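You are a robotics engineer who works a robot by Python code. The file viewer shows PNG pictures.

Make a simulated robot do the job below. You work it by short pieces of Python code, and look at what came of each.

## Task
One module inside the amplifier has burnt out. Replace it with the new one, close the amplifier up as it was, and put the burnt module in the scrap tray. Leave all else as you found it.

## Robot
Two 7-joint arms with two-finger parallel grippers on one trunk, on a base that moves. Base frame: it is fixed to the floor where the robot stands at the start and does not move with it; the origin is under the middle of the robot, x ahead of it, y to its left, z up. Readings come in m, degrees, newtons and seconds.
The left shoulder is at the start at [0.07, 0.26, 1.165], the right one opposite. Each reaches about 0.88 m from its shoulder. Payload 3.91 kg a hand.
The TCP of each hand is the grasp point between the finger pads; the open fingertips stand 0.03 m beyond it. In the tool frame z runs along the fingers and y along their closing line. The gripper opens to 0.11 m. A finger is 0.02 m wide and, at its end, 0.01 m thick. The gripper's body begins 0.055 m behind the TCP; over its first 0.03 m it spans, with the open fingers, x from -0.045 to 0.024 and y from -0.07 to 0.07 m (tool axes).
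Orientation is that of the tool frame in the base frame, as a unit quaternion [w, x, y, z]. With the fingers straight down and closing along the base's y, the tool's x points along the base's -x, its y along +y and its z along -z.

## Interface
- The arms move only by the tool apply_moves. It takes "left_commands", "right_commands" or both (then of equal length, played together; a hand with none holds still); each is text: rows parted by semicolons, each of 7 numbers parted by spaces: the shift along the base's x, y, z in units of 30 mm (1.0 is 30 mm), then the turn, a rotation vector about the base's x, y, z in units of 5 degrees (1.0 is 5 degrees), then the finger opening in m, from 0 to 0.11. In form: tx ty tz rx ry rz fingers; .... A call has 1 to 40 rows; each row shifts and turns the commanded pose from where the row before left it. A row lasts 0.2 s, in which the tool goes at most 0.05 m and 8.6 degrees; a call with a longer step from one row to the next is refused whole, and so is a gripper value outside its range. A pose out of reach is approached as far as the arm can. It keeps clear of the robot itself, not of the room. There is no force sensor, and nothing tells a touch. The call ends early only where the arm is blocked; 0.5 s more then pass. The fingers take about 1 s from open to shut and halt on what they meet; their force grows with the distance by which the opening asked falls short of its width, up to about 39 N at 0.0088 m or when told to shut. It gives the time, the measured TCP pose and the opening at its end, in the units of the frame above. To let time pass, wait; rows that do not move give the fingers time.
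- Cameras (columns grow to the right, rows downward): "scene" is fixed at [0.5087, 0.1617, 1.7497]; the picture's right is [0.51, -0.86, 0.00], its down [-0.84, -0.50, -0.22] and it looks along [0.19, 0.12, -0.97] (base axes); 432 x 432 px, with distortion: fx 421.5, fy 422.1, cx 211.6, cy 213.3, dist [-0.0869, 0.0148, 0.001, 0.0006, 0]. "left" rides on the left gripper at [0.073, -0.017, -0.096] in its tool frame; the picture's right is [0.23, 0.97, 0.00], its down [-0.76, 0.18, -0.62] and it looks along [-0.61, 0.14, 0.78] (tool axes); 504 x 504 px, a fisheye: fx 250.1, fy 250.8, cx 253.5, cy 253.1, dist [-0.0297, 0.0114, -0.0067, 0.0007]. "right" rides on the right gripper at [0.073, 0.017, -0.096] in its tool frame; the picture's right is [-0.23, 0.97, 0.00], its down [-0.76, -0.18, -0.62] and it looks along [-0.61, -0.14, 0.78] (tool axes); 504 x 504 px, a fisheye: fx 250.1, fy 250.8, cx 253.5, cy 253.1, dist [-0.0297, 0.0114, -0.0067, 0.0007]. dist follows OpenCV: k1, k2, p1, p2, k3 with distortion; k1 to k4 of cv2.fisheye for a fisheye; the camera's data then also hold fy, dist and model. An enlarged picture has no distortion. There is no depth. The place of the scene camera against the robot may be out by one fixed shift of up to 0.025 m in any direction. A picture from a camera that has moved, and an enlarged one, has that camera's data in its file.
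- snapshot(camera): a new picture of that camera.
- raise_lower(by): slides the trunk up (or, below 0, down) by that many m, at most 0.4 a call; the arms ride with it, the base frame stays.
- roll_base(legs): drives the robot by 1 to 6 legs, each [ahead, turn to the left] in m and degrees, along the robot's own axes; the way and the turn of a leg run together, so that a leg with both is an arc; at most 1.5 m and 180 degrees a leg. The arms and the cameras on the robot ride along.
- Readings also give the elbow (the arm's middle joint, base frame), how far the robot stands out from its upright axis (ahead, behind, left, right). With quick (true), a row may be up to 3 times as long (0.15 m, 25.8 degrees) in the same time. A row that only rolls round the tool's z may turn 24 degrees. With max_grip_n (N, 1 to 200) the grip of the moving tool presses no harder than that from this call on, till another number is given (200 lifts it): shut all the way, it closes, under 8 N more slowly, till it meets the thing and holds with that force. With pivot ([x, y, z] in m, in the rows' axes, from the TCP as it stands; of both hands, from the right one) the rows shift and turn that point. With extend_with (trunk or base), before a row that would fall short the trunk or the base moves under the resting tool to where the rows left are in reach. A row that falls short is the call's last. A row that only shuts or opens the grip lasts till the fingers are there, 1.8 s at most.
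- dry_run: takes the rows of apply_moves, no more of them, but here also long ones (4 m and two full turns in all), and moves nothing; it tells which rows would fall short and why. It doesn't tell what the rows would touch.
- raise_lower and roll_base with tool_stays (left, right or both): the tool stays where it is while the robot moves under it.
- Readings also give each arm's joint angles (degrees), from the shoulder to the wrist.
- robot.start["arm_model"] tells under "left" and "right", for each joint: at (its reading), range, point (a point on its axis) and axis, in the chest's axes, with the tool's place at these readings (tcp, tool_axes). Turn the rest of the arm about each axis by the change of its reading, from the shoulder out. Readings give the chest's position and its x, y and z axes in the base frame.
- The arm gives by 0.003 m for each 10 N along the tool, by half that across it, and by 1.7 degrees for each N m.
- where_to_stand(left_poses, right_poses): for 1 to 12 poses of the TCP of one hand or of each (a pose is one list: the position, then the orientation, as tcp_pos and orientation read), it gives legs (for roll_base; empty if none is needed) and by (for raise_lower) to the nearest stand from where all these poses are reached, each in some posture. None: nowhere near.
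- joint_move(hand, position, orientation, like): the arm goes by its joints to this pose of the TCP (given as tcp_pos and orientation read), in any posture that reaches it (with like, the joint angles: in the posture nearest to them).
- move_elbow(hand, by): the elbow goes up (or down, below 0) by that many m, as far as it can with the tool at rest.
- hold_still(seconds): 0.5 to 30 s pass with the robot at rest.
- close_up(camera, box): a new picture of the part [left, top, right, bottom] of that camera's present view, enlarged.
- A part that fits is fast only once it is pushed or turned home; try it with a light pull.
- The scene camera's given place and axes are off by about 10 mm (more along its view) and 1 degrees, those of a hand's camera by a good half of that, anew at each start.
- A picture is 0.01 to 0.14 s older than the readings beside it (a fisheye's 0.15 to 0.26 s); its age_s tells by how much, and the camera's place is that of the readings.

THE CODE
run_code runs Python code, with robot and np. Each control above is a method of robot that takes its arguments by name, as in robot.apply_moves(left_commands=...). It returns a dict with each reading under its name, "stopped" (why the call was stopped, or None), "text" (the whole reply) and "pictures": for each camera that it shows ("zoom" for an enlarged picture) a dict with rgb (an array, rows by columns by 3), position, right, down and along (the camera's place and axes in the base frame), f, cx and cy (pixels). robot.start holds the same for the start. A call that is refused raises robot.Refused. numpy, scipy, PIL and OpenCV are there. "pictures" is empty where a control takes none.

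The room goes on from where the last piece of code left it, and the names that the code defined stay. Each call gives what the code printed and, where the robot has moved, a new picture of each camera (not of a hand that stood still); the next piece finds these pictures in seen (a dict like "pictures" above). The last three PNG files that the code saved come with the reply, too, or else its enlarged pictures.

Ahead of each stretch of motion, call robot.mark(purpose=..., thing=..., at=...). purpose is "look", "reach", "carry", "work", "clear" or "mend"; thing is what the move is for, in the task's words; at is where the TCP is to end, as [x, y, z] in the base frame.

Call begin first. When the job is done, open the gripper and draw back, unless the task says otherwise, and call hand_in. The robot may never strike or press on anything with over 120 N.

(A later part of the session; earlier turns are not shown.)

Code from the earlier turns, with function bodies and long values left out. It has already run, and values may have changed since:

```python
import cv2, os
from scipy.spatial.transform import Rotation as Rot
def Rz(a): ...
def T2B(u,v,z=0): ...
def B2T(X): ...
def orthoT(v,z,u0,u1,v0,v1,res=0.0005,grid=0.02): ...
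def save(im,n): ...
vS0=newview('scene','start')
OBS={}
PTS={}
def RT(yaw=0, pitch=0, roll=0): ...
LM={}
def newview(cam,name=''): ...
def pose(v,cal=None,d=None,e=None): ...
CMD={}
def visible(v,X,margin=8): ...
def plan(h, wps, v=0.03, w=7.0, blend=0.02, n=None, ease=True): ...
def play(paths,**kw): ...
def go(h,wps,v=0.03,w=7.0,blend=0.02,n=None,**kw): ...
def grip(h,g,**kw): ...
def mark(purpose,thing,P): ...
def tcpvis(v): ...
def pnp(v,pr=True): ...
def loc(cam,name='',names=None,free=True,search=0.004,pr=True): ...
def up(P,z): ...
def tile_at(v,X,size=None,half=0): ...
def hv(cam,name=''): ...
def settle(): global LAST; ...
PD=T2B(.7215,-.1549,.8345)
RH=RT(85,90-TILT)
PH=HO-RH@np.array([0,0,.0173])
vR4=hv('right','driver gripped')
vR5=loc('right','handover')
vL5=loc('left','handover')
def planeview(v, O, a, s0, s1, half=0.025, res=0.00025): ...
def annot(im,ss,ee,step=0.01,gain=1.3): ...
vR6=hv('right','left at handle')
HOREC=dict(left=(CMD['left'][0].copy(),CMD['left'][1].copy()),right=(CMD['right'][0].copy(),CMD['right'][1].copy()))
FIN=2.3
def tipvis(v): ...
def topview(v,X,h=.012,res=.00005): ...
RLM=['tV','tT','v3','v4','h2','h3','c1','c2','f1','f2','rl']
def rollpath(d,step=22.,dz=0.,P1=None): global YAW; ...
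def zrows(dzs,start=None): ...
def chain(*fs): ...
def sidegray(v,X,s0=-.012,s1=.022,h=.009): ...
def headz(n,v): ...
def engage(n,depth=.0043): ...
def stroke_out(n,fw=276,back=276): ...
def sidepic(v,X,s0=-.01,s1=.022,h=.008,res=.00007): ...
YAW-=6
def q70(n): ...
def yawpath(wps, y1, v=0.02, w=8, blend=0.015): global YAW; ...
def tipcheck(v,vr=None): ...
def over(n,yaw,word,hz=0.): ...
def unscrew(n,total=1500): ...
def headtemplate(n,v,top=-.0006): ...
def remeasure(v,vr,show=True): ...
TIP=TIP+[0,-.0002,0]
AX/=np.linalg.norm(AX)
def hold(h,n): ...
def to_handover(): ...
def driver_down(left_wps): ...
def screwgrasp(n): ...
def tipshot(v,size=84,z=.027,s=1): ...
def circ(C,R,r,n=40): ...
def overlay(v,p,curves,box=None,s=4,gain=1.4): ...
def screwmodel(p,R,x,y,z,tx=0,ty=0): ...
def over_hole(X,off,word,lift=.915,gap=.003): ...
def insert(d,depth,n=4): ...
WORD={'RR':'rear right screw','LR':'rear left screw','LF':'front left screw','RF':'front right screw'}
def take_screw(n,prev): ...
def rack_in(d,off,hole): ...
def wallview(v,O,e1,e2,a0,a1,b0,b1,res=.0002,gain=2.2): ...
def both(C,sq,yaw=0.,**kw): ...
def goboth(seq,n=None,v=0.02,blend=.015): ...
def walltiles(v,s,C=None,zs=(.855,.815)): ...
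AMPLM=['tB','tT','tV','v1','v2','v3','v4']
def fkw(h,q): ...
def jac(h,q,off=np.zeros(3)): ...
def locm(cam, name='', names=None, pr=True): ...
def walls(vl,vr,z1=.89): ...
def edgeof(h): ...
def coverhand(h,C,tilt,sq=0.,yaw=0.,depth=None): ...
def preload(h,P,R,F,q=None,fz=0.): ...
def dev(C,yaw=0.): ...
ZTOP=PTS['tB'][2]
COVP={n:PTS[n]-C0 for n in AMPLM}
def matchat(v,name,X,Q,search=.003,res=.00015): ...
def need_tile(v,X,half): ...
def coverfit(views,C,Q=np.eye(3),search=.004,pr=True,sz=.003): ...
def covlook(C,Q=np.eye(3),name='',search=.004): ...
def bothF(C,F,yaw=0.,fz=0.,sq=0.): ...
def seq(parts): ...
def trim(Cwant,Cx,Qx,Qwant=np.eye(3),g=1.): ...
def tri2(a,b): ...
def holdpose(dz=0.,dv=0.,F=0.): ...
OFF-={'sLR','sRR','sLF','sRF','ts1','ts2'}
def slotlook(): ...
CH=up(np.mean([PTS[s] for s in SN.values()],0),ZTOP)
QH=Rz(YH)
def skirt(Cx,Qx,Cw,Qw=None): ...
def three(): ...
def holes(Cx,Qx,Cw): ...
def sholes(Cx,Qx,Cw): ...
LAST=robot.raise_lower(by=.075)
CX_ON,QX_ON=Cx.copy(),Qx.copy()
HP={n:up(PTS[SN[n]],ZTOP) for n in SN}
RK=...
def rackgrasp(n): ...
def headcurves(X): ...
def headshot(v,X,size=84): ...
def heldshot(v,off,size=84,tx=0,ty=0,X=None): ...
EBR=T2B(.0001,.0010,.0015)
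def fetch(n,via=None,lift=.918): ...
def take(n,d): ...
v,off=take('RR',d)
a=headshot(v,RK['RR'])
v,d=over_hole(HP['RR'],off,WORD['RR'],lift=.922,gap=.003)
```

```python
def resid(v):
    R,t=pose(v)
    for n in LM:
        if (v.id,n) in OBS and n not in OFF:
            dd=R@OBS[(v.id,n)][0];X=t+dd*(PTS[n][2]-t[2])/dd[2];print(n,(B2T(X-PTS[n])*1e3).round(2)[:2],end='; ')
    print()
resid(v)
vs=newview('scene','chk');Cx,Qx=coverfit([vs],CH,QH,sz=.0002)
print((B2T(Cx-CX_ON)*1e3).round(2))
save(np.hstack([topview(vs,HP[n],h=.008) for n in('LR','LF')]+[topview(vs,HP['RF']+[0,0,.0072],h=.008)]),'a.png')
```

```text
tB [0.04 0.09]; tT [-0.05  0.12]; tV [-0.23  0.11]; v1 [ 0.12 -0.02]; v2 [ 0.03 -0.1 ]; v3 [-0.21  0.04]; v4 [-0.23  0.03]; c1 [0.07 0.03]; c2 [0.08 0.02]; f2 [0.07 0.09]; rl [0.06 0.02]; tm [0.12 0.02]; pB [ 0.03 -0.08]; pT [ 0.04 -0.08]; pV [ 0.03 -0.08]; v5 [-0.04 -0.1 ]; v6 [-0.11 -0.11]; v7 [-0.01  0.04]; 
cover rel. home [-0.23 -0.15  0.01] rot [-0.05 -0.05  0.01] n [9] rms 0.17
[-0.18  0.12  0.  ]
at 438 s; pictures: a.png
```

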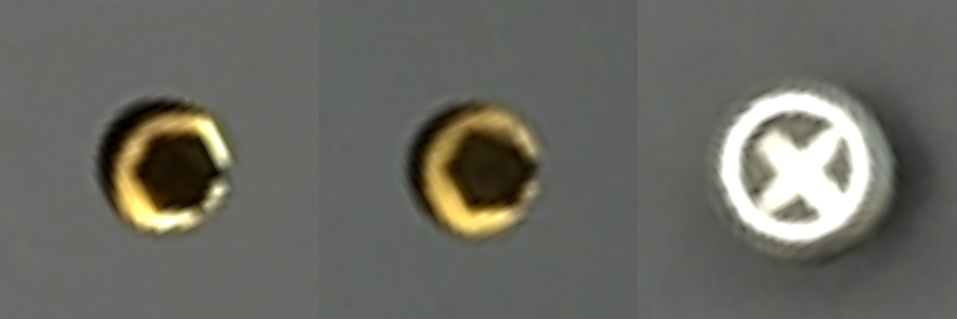

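```python
def recover(vs_list):
    global CX_ON,QX_ON
    Cx,Qx=coverfit(vs_list,CX_ON,QX_ON,sz=.0001)
    yaw=np.degrees(Rot.from_matrix(Qx).as_rotvec()[2]);CX_ON=up(Cx,ZTOP);QX_ON=Rz(yaw)
    for n in AMPLM: PTS[n]=up(CX_ON+QX_ON@COVP[n],PTS[n][2])
recover([vs,v]);pnp(v);p,R=tcpvis(v);d=p+R@off-HP['RR'];print(B2T(d)*1e3)
def place(n,d,off):
    if np.linalg.norm(d[:2])>.0007:
        go('left',[(CMD['left'][0]-np.r_[d[:2]*.9,d[2]-.0012],None,None)],n=2);settle()
        v=loc('left','near hole '+n);p,R=tcpvis(v);d=p+R@off-HP[n];print('tip - hole',(B2T(d)*1e3).round(2))
        assert np.linalg.norm(d[:2])<.0012
    insert(d*np.array([.8,.8,1]),.0053)
    v=loc('left','in hole '+n);p,R=tcpvis(v);print('tip - hole',(B2T(p+R@off-HP[n])*1e3).round(2),LAST['left_grip_width'])
    return v
v=place('RR',d,off)
save(heldshot(v,off,X=HP['RR']),'a.png')
```

```text
cover rel. home [-0.22 -0.15 -0.02] rot [-0.01  0.02  0.01] n [9, 10] rms 0.16
pnp n 18 rms 0.33 view 194 over hole true tcpT [733.1 189.4 907.7] err [-0.38  0.34 -1.3 ] rot [ 0.04 -0.05  0.35]
[-0.045   1.2617  2.8956]
left t=439.2 cmdT [733.5 187.9 907.3] err [-1.7  0.9 -1.2] rot [0.  0.  0.3] grip 0.0076 q [92.4, 15.8, -116.0, 85.3, -64.9, 4.3, -8.2] chest z 1.267
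pnp n 18 rms 0.35 view 196 near hole RR true tcpT [732.8 187.4 906.4] err [-0.75 -0.47 -0.86] rot [ 0.04 -0.02  0.35]
tip - hole [-0.39 -0.68  1.64]
left t=440.7 cmdT [733.8 188.5 900.4] err [-2.4 -0.5 -1.3] rot [ 0.11 -0.01  0.3 ] grip 0.0076 q [91.6, 15.6, -116.3, 84.7, -64.5, 3.9, -8.6] chest z 1.267
pnp n 18 rms 0.76 view 197 in hole RR true tcpT [732.6 187.8 899.2] err [-1.2  -0.61 -1.15] rot [0.09 0.   0.38]
tip - hole [-0.55 -0.24 -5.58] 0.0076
at 441 s; pictures: scene, left, a.png
```

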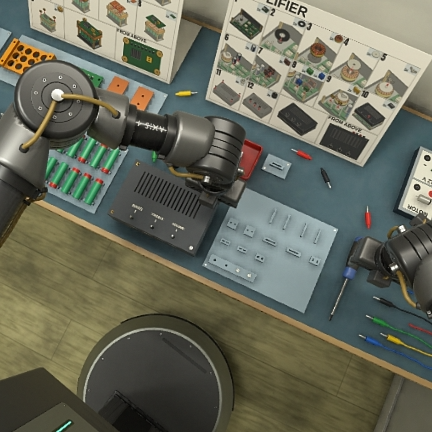

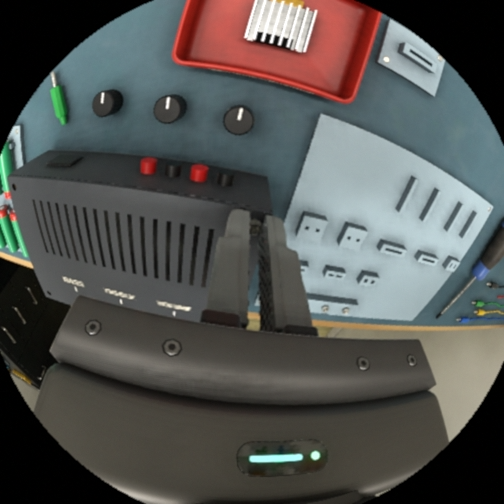

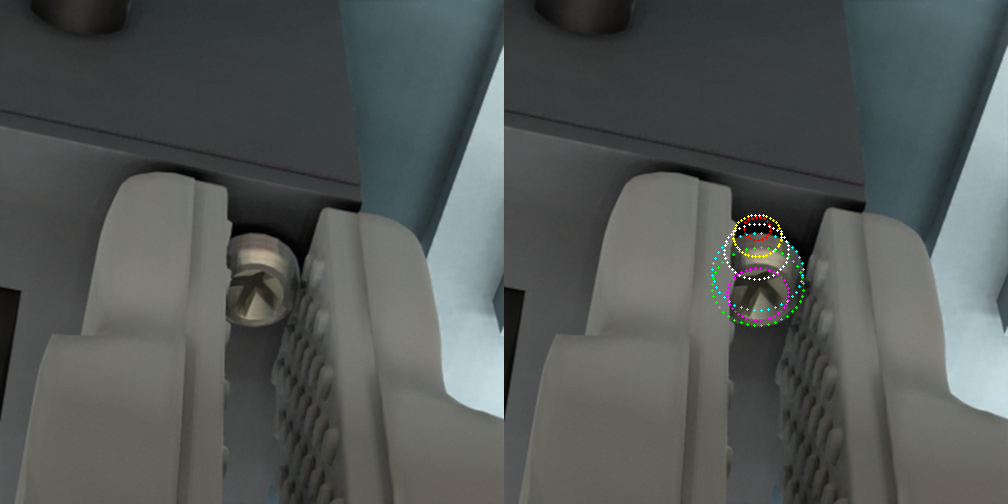

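```python
def release(n):
    mark('clear',WORD[n],CMD['left'][0]+[0,0,.015])
    grip('left',.019);settle()
    v=loc('left','released '+n);vs=newview('scene','rel '+n);recover([vs,v]);pnp(v)
    return v,vs
v,vs=release('RR')
save(np.hstack([headshot(v,HP['RR']+[0,0,.0032])]),'a.png')
save(np.hstack([topview(vs,HP[n],h=.008) for n in('LR','LF')]+[topview(vs,HP['RF']+[0,0,.0072],h=.008)]),'b.png')
```

```text
left t=441.7 cmdT [733.8 188.5 900.4] err [-2.4 -1.  -1.5] rot [ 0.11 -0.01  0.3 ] grip 0.0188 q [91.6, 15.5, -116.3, 84.6, -64.4, 3.9, -8.6] chest z 1.2674
pnp n 16 rms 0.69 view 198 released RR true tcpT [732.7 187.6 899. ] err [-1.1  -0.86 -1.34] rot [ 0.08 -0.02  0.35]
cover rel. home [-0.29 -0.29  0.  ] rot [ 0.01  0.01 -0.08] n [9, 8] rms 0.19
pnp n 16 rms 0.28 view 198 released RR true tcpT [732.7 187.5 899. ] err [-1.17 -0.93 -1.38] rot [ 0.09 -0.04  0.35]
at 442 s; pictures: scene, left, a.png, b.png
```

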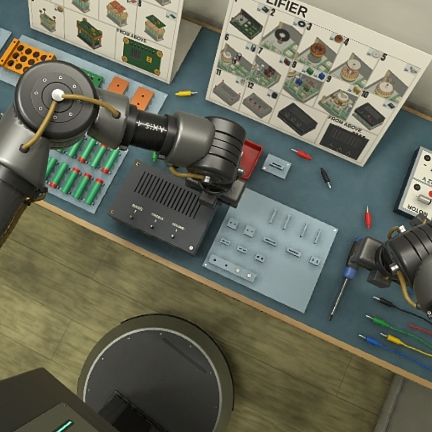

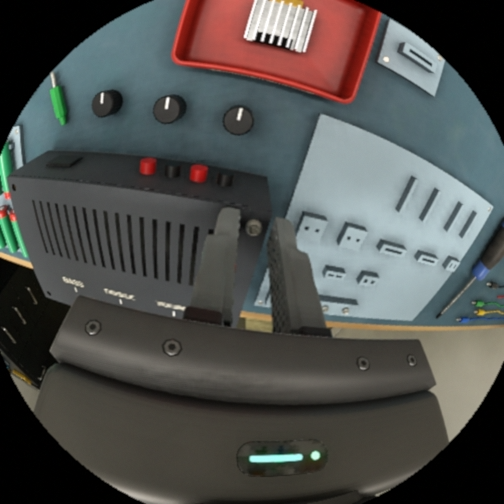

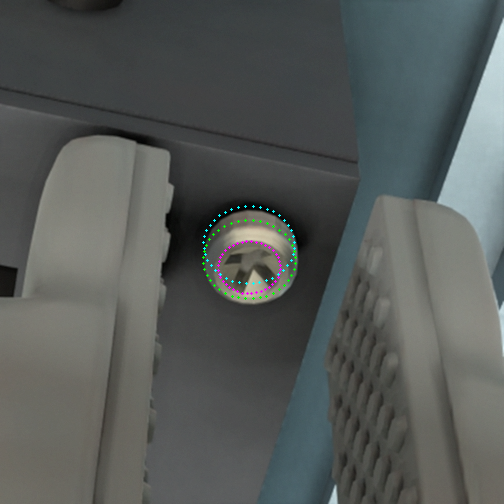

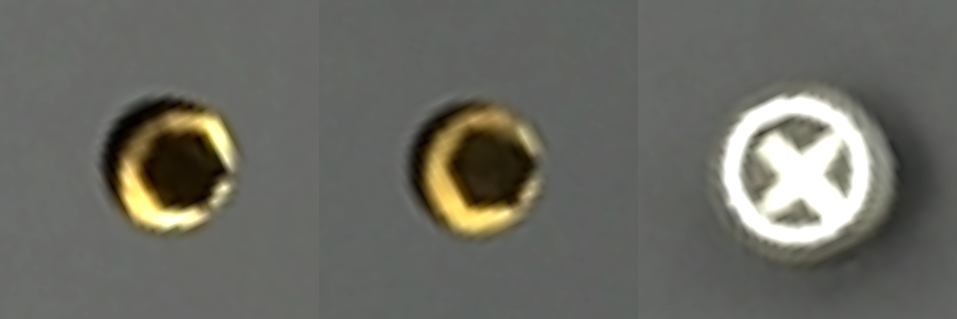

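```python
EBR=T2B(.0007,.0004,.0010)
v,d=fetch('LR')
vs=newview('scene','2 screws')
save(np.hstack([topview(vs,HP[n]+[0,0,.0072],h=.008) for n in('RR','RF')]+[cv2.resize(headshot(v,RK['LR']),(319,319))]),'a.png')
```

```text
left t=444.7 cmdT [616.7  77.2 854.3] err [-1.  -2.3 -2.2] rot [ 0.11 -0.01  0.3 ] grip 0.0188 q [84.9, 0.0, -114.3, 89.5, -65.8, -4.9, 11.3] chest z 1.2642
pnp n 6 rms 0.37 view 200 over rack LR true tcpT [616.7  75.7 853.9] err [ 0.04 -1.47 -0.42] rot [0.07 0.05 0.34]
tcp - grasp [ 0.74 -1.07  7.58]
left t=446.2 cmdT [616.1  77.9 846.7] err [-1.2 -0.8 -0.4] rot [0.  0.  0.3] grip 0.0187 q [84.1, 0.2, -114.6, 89.1, -65.3, -5.5, 10.8] chest z 1.2643
pnp n 6 rms 0.38 view 201 at rack LR true tcpT [615.5  77.1 847.3] err [-0.62 -0.83  0.53] rot [-0.04  0.18  0.31]
tcp - grasp [-0.43  0.32  0.95]
at 447 s; pictures: scene, left, a.png
```

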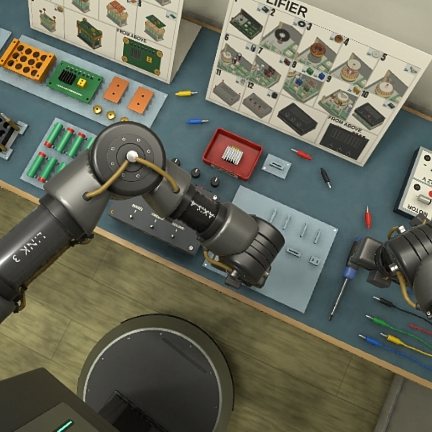

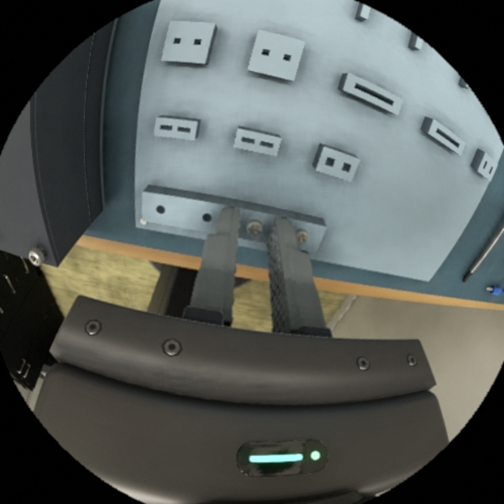

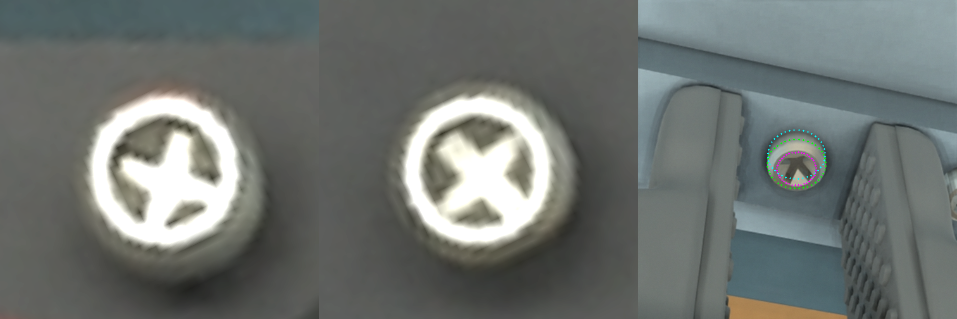

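```python
v,off=take('LR',d);a=headshot(v,RK['LR'])
EB=T2B(.0004,.0003,.0012)
def shifted(X): # a chassis point as it is now (the chassis moves with its cover by tenths of a mm)
    return CX_ON+QX_ON@QX1.T@(X-CX1)
CX1,QX1=CH+T2B(-.00029,-.00007,0),Rz(.12)
HP1={n:HP[n].copy() for n in HP}
for n in HP: HP[n]=up(shifted(HP1[n]),ZTOP);print(n,(B2T(HP[n]-HP1[n])*1e3).round(2))
v,d=over_hole(HP['LR'],off,WORD['LR'],lift=.932,gap=.003)
save(np.hstack([a,heldshot(v,off,X=HP['LR'])]),'a.png')
```

```text
left t=448.0 cmdT [616.4  77.7 846.5] err [-1.6 -0.7 -0.2] rot [0.  0.  0.3] grip 0.0079 q [84.1, 0.1, -114.6, 89.1, -65.3, -5.5, 10.8] chest z 1.2642
pnp n 6 rms 0.33 view 203 grip rack LR true tcpT [615.6  77.  847.4] err [-0.87 -0.73  0.89] rot [-0.05  0.28  0.29]
head in tool [ 0.51  0.18 26.12]
LF [0.09 0.2  0.  ]
LR [ 0.09 -0.22  0.  ]
RF [-0.57  0.19  0.  ]
RR [-0.56 -0.22  0.  ]
left t=452.9 cmdT [731.7 380.  909.3] err [-1.5 -1.4 -2.3] rot [0.01 0.11 0.3 ] grip 0.0079 q [95.5, 42.1, -119.4, 98.0, -64.0, 0.6, -23.2] chest z 1.2621
pnp n 11 rms 0.39 view 204 over hole true tcpT [730.9 379.2 907.5] err [-0.77 -0.77 -1.76] rot [ 0.   -0.02  0.32]
tip - hole [-0.357  -0.4672  2.4368]
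at 453 s; pictures: scene, left, a.png
```

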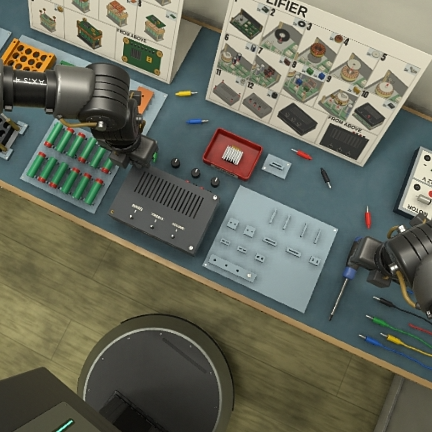

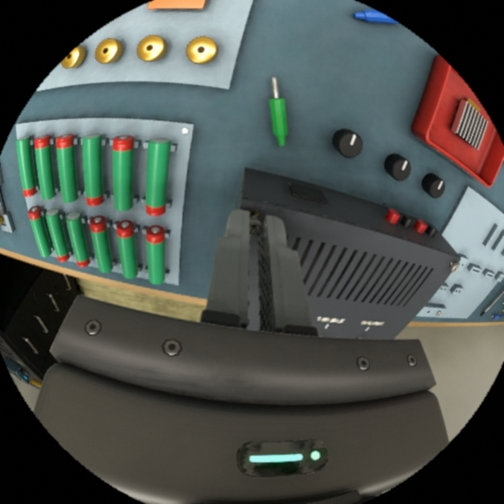

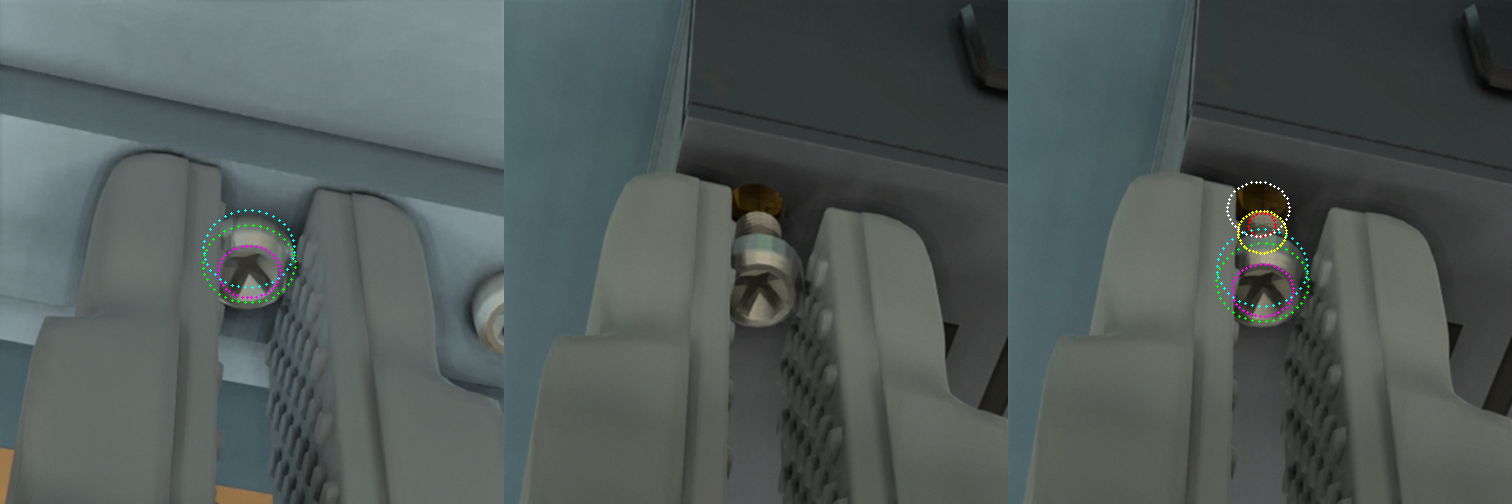

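```python
off=np.array([.00028,.0001,.0382]);p,R=tcpvis(v);d=p+R@off-HP['LR'];print(B2T(d)*1e3)
insert(d*np.array([.9,.9,1]),.0053)
v=loc('left','in hole LR');p,R=tcpvis(v);e=p+R@off-HP['LR'];print('tip - hole',(B2T(e)*1e3).round(2),LAST['left_grip_width'])
save(heldshot(v,off,X=HP['LR']),'a.png')
```

```text
[-0.5823 -0.4685  2.8555]
left t=454.6 cmdT [732.2 380.4 901.1] err [-3.1 -0.8 -3.1] rot [0.01 0.11 0.18] grip 0.0079 q [94.5, 41.9, -119.5, 97.2, -63.3, 0.1, -23.7] chest z 1.2621
pnp n 10 rms 0.39 view 205 in hole LR true tcpT [731.6 379.6 899.3] err [-0.58 -0.73 -1.77] rot [0.07 0.02 0.31]
tip - hole [ 0.1   0.04 -5.31] 0.0079
at 455 s; pictures: scene, left, a.png
```

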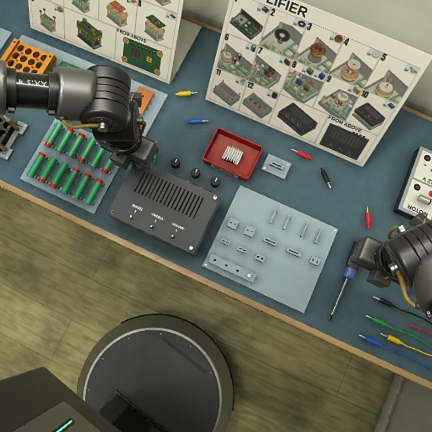

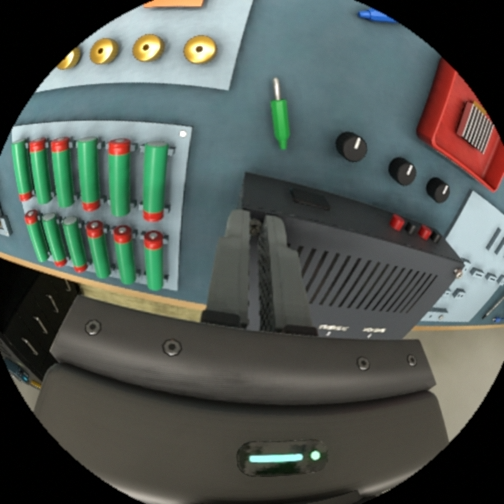

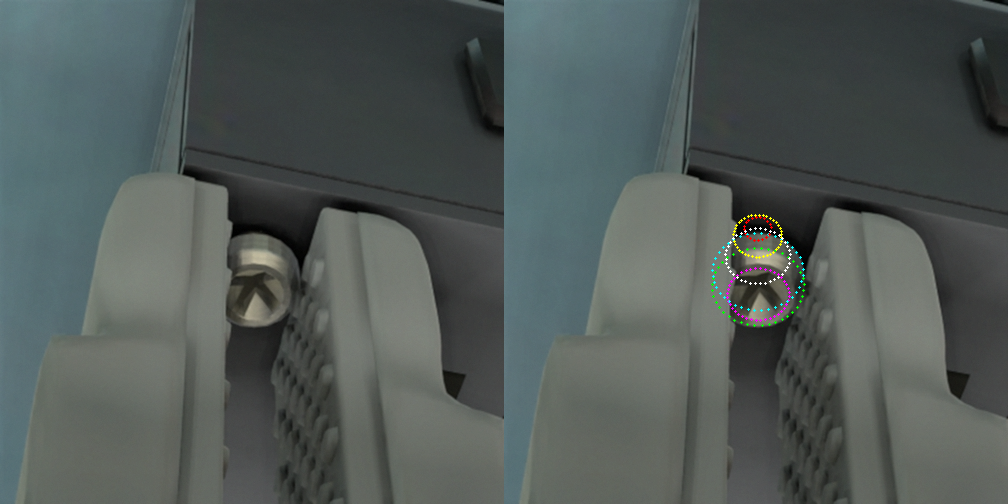

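```python
v,vs=release('LR');a=headshot(v,HP['LR']+[0,0,.0032])
EBR=T2B(.0004,.0011,.0008)
v,d=fetch('LF',via=[(T2B(.63,.10,.925),None,None)],lift=.925)
save(np.hstack([a,headshot(v,RK['LF'])]),'a.png')
```

```text
left t=455.6 cmdT [732.2 380.4 901.1] err [-2.7 -1.  -3.2] rot [ 0.11 -0.01  0.18] grip 0.0188 q [94.5, 41.8, -119.5, 97.1, -63.3, 0.1, -23.8] chest z 1.2621
pnp n 10 rms 0.41 view 206 released LR true tcpT [731.9 379.6 899.2] err [-0.35 -0.81 -1.95] rot [0.06 0.03 0.3 ]
cover rel. home [-0.34 -0.28  0.  ] rot [-0.01  0.04 -0.03] n [9, 4] rms 0.15
pnp n 10 rms 0.45 view 206 released LR true tcpT [731.8 379.6 899.2] err [-0.4  -0.77 -1.96] rot [0.05 0.   0.3 ]
left t=459.9 cmdT [616.5  50.1 854.1] err [-2.2 -0.4 -4.8] rot [0.12 0.11 0.18] grip 0.0188 q [84.0, -3.8, -114.2, 84.1, -65.8, -3.5, 10.2] chest z 1.2661
pnp n 6 rms 0.57 view 208 over rack LF true tcpT [615.7  50.3 851.3] err [-0.85  0.24 -2.78] rot [0.09 0.17 0.28]
tcp - grasp [-0.45  1.34  5.02]
left t=461.2 cmdT [616.8  49.1 849.1] err [-2.5 -0.7 -2.4] rot [ 0.11 -0.01  0.3 ] grip 0.0188 q [83.7, -4.2, -114.4, 83.3, -65.5, -3.5, 9.9] chest z 1.2661
pnp n 6 rms 0.48 view 209 at rack LF true tcpT [615.8  48.4 847.8] err [-1.05 -0.73 -1.3 ] rot [0.03 0.23 0.31]
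tcp - grasp [-0.33 -0.57  1.48]
at 462 s; pictures: scene, left, a.png
```

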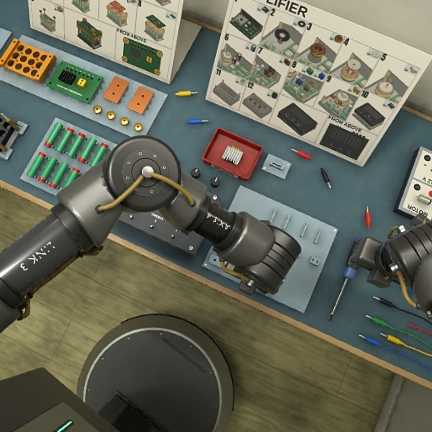

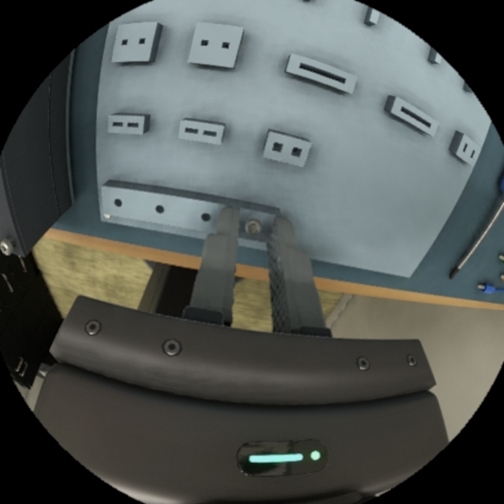

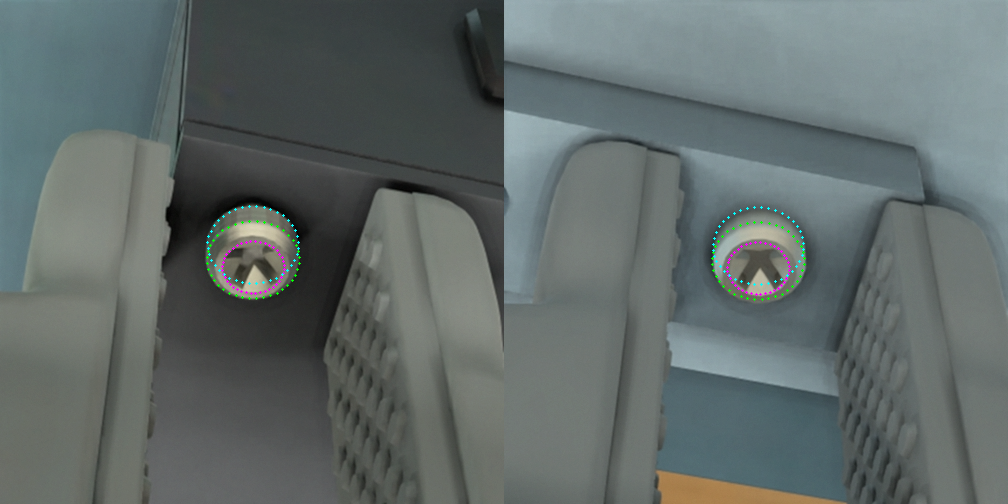

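```python
v,off=take('LF',d);a=headshot(v,RK['LF'])
for n in HP: HP[n]=up(shifted(HP1[n]),ZTOP)
off=np.array([.00028,.0001,.0382])
EB=T2B(.0006,.0008,.0016)
v,d=over_hole(HP['LF'],off,WORD['LF'],lift=.934,gap=.003)
save(np.hstack([a,heldshot(v,off,X=HP['LF'])]),'a.png')
```

```text
left t=462.9 cmdT [617.1  49.5 848.3] err [-2.  -0.5 -2.4] rot [0.  0.  0.3] grip 0.0076 q [83.6, -4.0, -114.4, 83.5, -65.5, -3.7, 9.8] chest z 1.2661
pnp n 6 rms 0.50 view 210 grip rack LF true tcpT [616.   48.8 847.4] err [-1.1  -0.72 -0.93] rot [0.01 0.22 0.3 ]
head in tool [ 0.25 -0.16 26.13]
left t=467.8 cmdT [610.3 379.7 909.3] err [-2.  -1.6 -5.3] rot [0.01 0.11 0.18] grip 0.0078 q [95.2, 47.7, -121.0, 125.4, -65.4, -12.3, -4.2] chest z 1.2614
pnp n 9 rms 0.58 view 211 over hole true tcpT [609.  378.9 905.7] err [-1.31 -0.8  -3.56] rot [0.06 0.02 0.28]
tip - hole [-0.7196  0.043   1.0367]
at 468 s; pictures: scene, left, a.png
```

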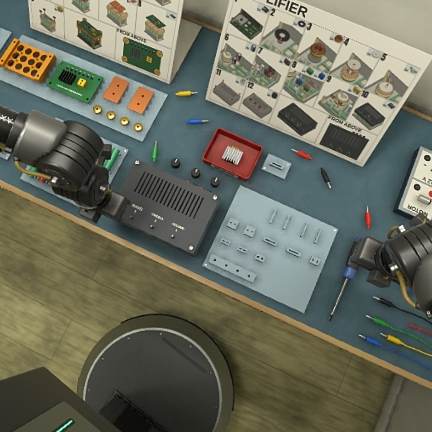

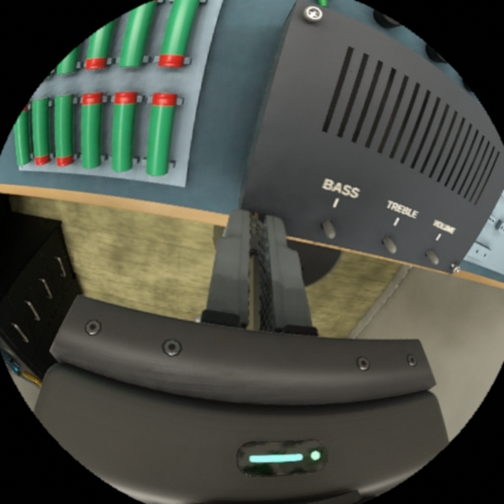

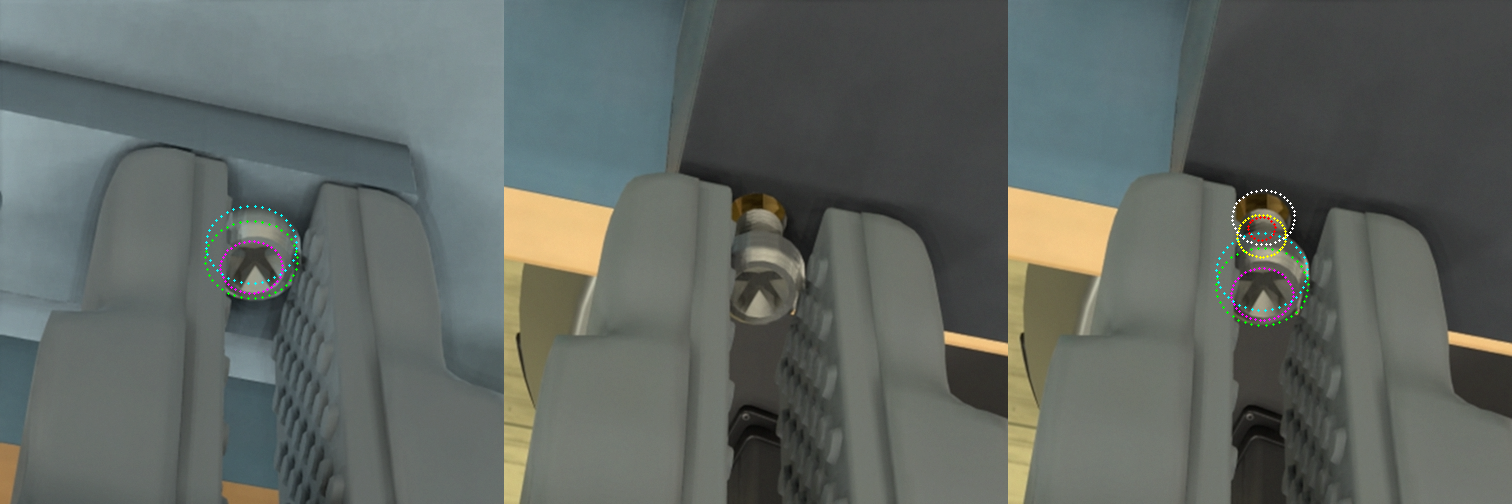

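```python
off=np.array([.0004,.0001,.0383]);p,R=tcpvis(v);d=p+R@off-HP['LF'];print(B2T(d)*1e3)
insert(d*np.array([.8,.8,1]),.0056)
v=loc('left','in hole LF');p,R=tcpvis(v);e=p+R@off-HP['LF'];print('tip - hole',(B2T(e)*1e3).round(2),LAST['left_grip_width'])
save(heldshot(v,off,X=HP['LF']),'a.png')
print(TIP,AX,FIN,YAW)
```

```text
[-0.5996  0.0437  0.9367]
left t=469.5 cmdT [610.8 379.6 902.7] err [-2.1 -1.2 -5.2] rot [0.13 0.22 0.3 ] grip 0.0078 q [94.4, 47.4, -121.1, 124.6, -65.1, -12.7, -4.6] chest z 1.2614
drop (212, 'v4') 31.1
pnp n 9 rms 0.62 view 212 in hole LF true tcpT [609.8 379.  899.6] err [-0.95 -0.61 -3.11] rot [0.23 0.12 0.26]
tip - hole [ 0.17  0.32 -5.15] 0.0078
[-0.0006  0.0001  0.1677] [-0.001  0.002  1.   ] 2.3 68.30000000000001
at 470 s; pictures: scene, left, a.png
```

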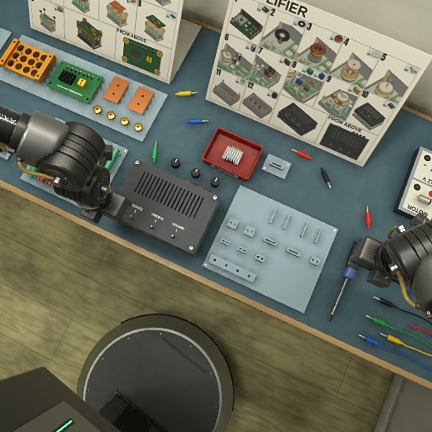

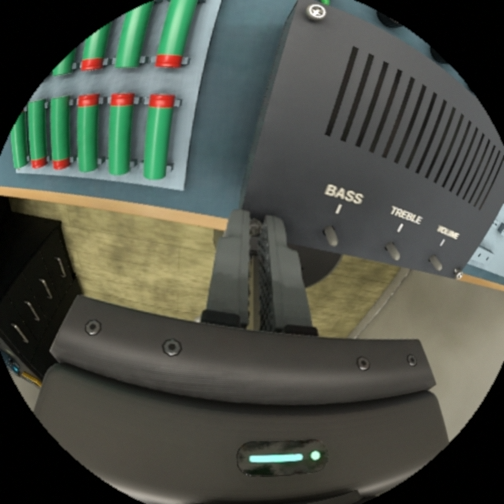

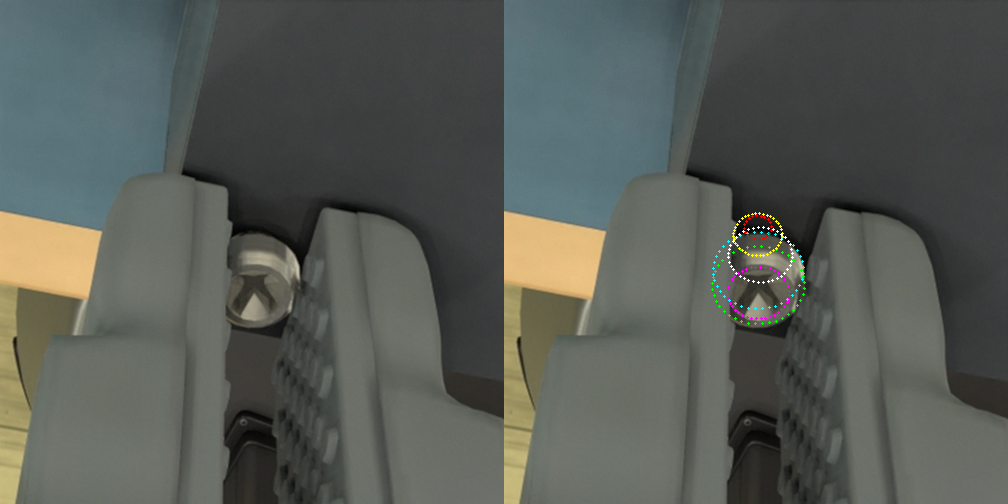

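```python
v,vs=release('LF');a=headshot(v,HP['LF']+[0,0,.0032])
# screwdriver: where it lies now, against the start picture
vr=loc('right','over driver',names=RLM)
c=B2T(PD)
for X in (PD,PD+T2B(-.06,0,0),PD+T2B(-.12,0,0),PD+T2B(.03,0,0)): tile_at(vs,up(X,.815))
b=np.hstack([orthoT(w,.817,c[0]-.17,c[0]+.07,c[1]-.03,c[1]+.03,.0004) for w in (vS0,vs)])
save(a,'a.png');save(b,'b.png')
```

```text
left t=470.6 cmdT [610.8 379.6 902.7] err [-0.2 -2.  -3.6] rot [0.12 0.11 0.18] grip 0.0187 q [94.5, 47.3, -121.0, 124.5, -65.1, -12.6, -4.6] chest z 1.2615
pnp n 10 rms 0.44 view 213 released LF true tcpT [610.5 378.1 900.1] err [-0.26 -1.57 -2.64] rot [ 0.07 -0.01  0.27]
cover rel. home [-0.33 -0.38 -0.03] rot [-0.03 -0.05  0.01] n [10, 9] rms 0.14
pnp n 10 rms 0.38 view 213 released LF true tcpT [610.5 378.  900.1] err [-0.25 -1.69 -2.57] rot [0.08 0.03 0.29]
drop (215, 'v4') 23.0
pnp n 6 rms 0.74 view 215 over driver true tcpT [ 721.2 -154.9  935.5] err [-0.31 -0.    0.96] rot [ 0.16  0.13 -0.17]
at 471 s; pictures: scene, left, a.png, b.png
```

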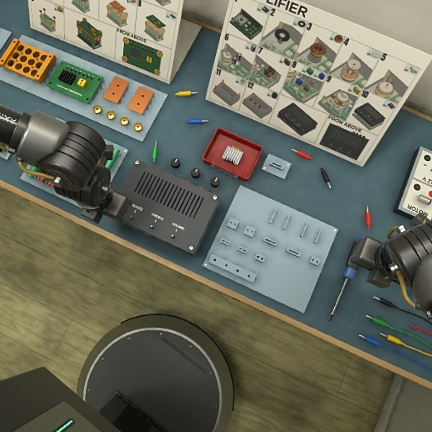

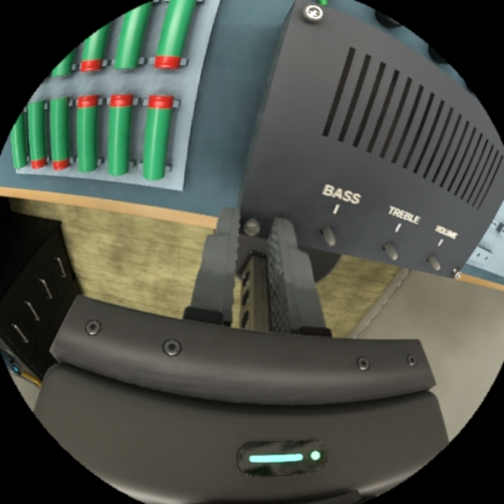

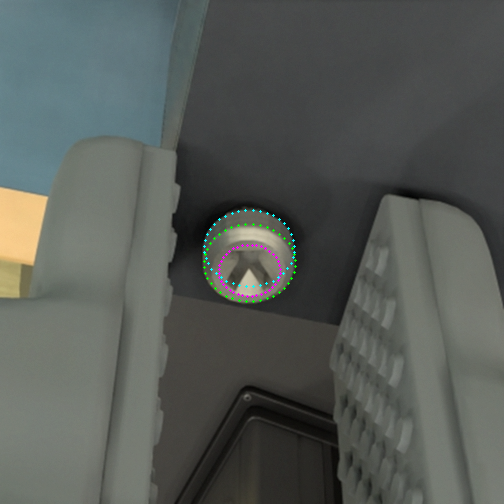

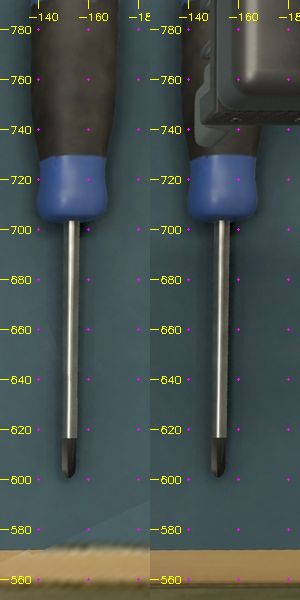

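```python
PL_,RL_=HOREC['left'];P0=CMD['left'][0]
PW=up(PL_,1.12)
pl=plan('left',[(P0+[0,0,.03],None,.019),(T2B(.635,.22,1.08),RL_,.06),(PW,RL_,.06)],v=.03,blend=.03)
pr=plan('right',[(PD,RT(),.05)],v=.02,n=len(pl))
mark('reach','screwdriver',PD)
play({'left':pl,'right':pr},max_grip_n=200);settle()
v=hv('right','at driver')
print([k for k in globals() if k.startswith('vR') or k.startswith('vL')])
save(np.hstack([vR4.full['rgb'][40:300,60:350],v.full['rgb'][40:300,60:350]]).repeat(2,0).repeat(2,1),'a.png')
```

```text
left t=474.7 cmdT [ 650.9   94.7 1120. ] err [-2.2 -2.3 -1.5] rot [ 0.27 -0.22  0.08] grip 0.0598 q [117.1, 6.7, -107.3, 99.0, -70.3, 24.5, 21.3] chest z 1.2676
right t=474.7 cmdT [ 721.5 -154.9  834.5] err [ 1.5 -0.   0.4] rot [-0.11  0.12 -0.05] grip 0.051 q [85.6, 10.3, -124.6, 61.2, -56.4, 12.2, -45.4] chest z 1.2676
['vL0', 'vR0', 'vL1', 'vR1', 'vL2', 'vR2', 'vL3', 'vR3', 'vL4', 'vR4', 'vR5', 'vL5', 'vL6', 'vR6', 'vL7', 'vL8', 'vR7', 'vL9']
at 475 s; pictures: scene, right, left, a.png
```

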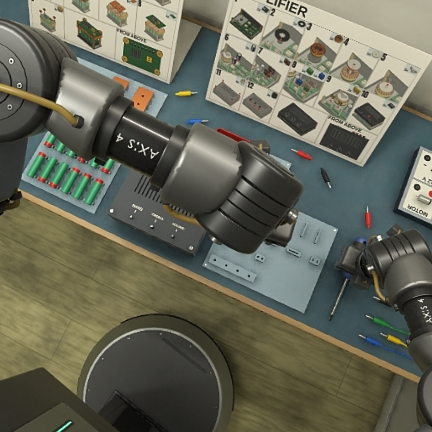

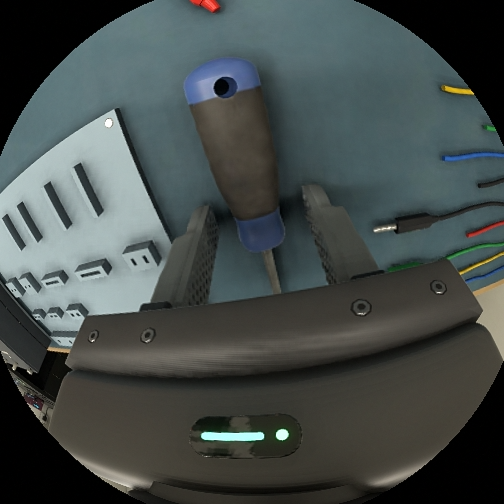

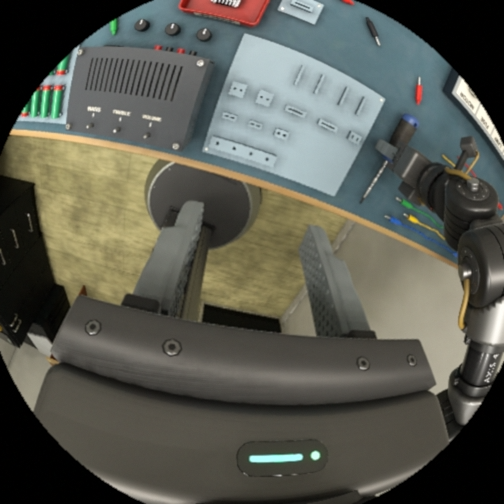

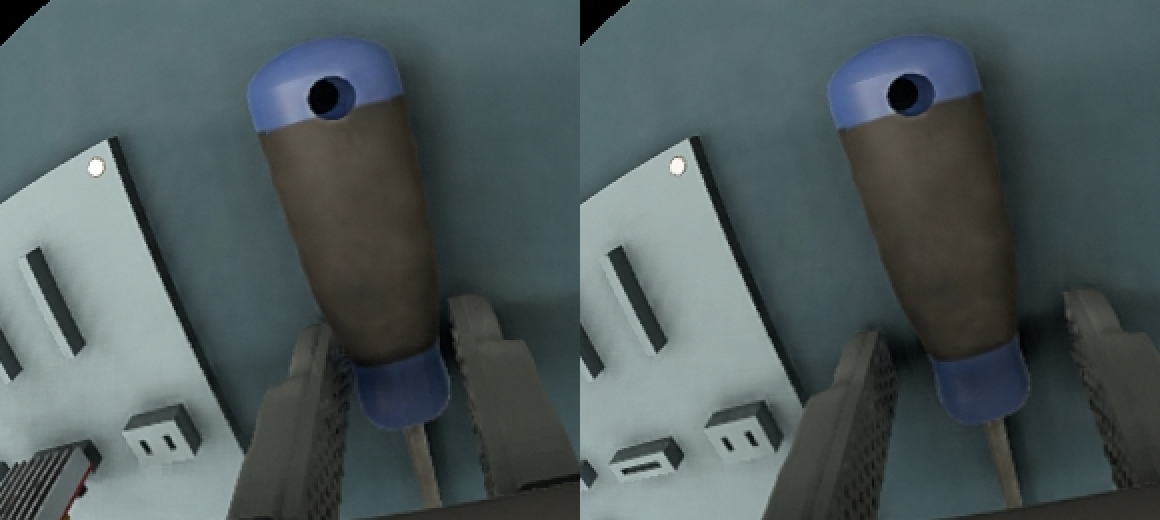

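```python
grip('right',0.0)
assert .024<LAST['right_grip_width']<.03
pr=plan('right',[(PD+[0,0,.05],RT(0,8),None),(T2B(.69,-.05,.97),RT(40,50),None),(PH,RH,None)],v=0.03,w=7.5)
mark('carry','screwdriver',PH)
play({'right':pr});settle()
v=hv('right','at handover');vl=loc('left','wait')
print(vR6.name if hasattr(vR6,'name') else '',[ (k,getattr(globals()[k],'name',''),(B2T(globals()[k].cmd[0])*1e3).round(1)) for k in ('vL5','vL6','vL7','vL8','vL9','vR5','vR6','vR7')])
save(np.hstack([vR6.full['rgb'][40:300,150:350],v.full['rgb'][40:300,150:350]]).repeat(2,0).repeat(2,1),'a.png')
```

```text
right t=475.9 cmdT [ 721.5 -154.9  834.5] err [ 1.1 -0.5  0.5] rot [ 0.01  0.11 -0.05] grip 0.0266 q [85.7, 10.4, -124.5, 61.3, -56.3, 12.2, -45.4] chest z 1.2676
right t=480.2 cmdT [648.5  72.8 971.6] err [-1.7 -0.   2.2] rot [ 0.27  0.16 -0.1 ] grip 0.0264 q [70.9, 27.0, -113.0, 89.4, 14.9, 31.7, -113.0] chest z 1.2654
pnp n 19 rms 0.62 view 218 wait true tcpT [ 650.2   92.7 1118.6] err [-0.67 -2.01 -1.44] rot [ 0.12 -0.13  0.17]
left at handle [('vL5', 'handover', array([ 650.,   90., 1120.])), ('vL6', 'at handle', array([ 651.1,   97.4, 1017.2])), ('vL7', 'both hold', array([ 650.9,   94.7, 1017.3])), ('vL8', 'driver in hand', array([ 650.9,   94.7, 1017.3])), ('vL9', 'over burnt', array([679. , 227.5, 915. ])), ('vR5', 'handover', array([648.5,  72.8, 971.6])), ('vR6', 'left at handle', array([648.5,  72.8, 971.6])), ('vR7', 'watch', array([640., -55., 970.]))]
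at 481 s; pictures: scene, right, a.png
```

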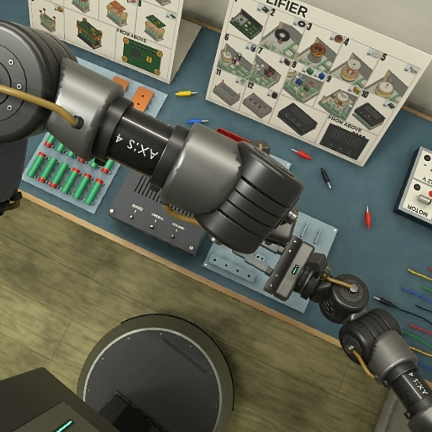

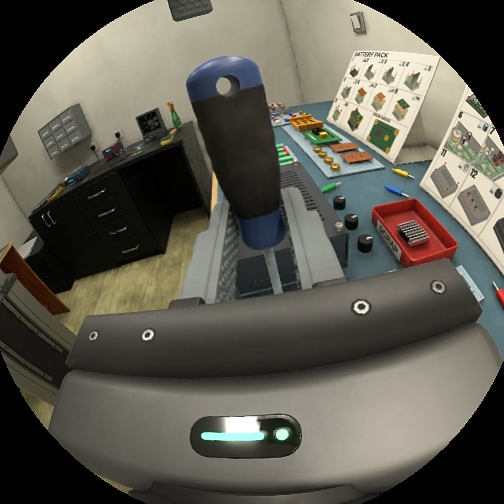

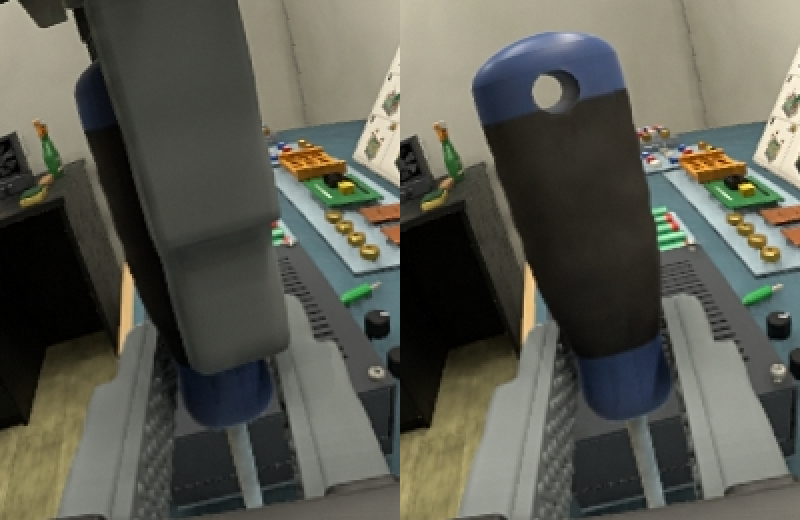

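```python
A=vR5.full['rgb'][40:300,150:350];Bm=v.full['rgb'][40:300,150:350]
mix=np.stack([A.mean(2),Bm.mean(2),Bm.mean(2)],-1).astype(np.uint8)
save(np.hstack([A,Bm,mix]).repeat(3,0).repeat(3,1),'a.png')
vr=loc('right','at handover',names=RLM+['pB','pT','pV','tm'])
O=PL_+RL_@TIP;a=-RL_@AX
for w in (vl,vr):
    for s in (.02,.07,.12,.16,.19):
        if visible(w,O+a*s): tile_at(w,O+a*s)
ims=[annot(*planeview(w,O,a,-.01,.22,.025,.0003)[:3],step=.01) for w in (vL5,vl,vR5,vr)]
save(np.hstack(ims),'b.png')
```

```text
pnp n 3 rms 0.38 view 219 at handover true tcpT [648.6  73.7 972.2] err [0.13 0.88 0.59] rot [ 0.3  -0.03 -0.08]
at 481 s; pictures: a.png, b.png
```

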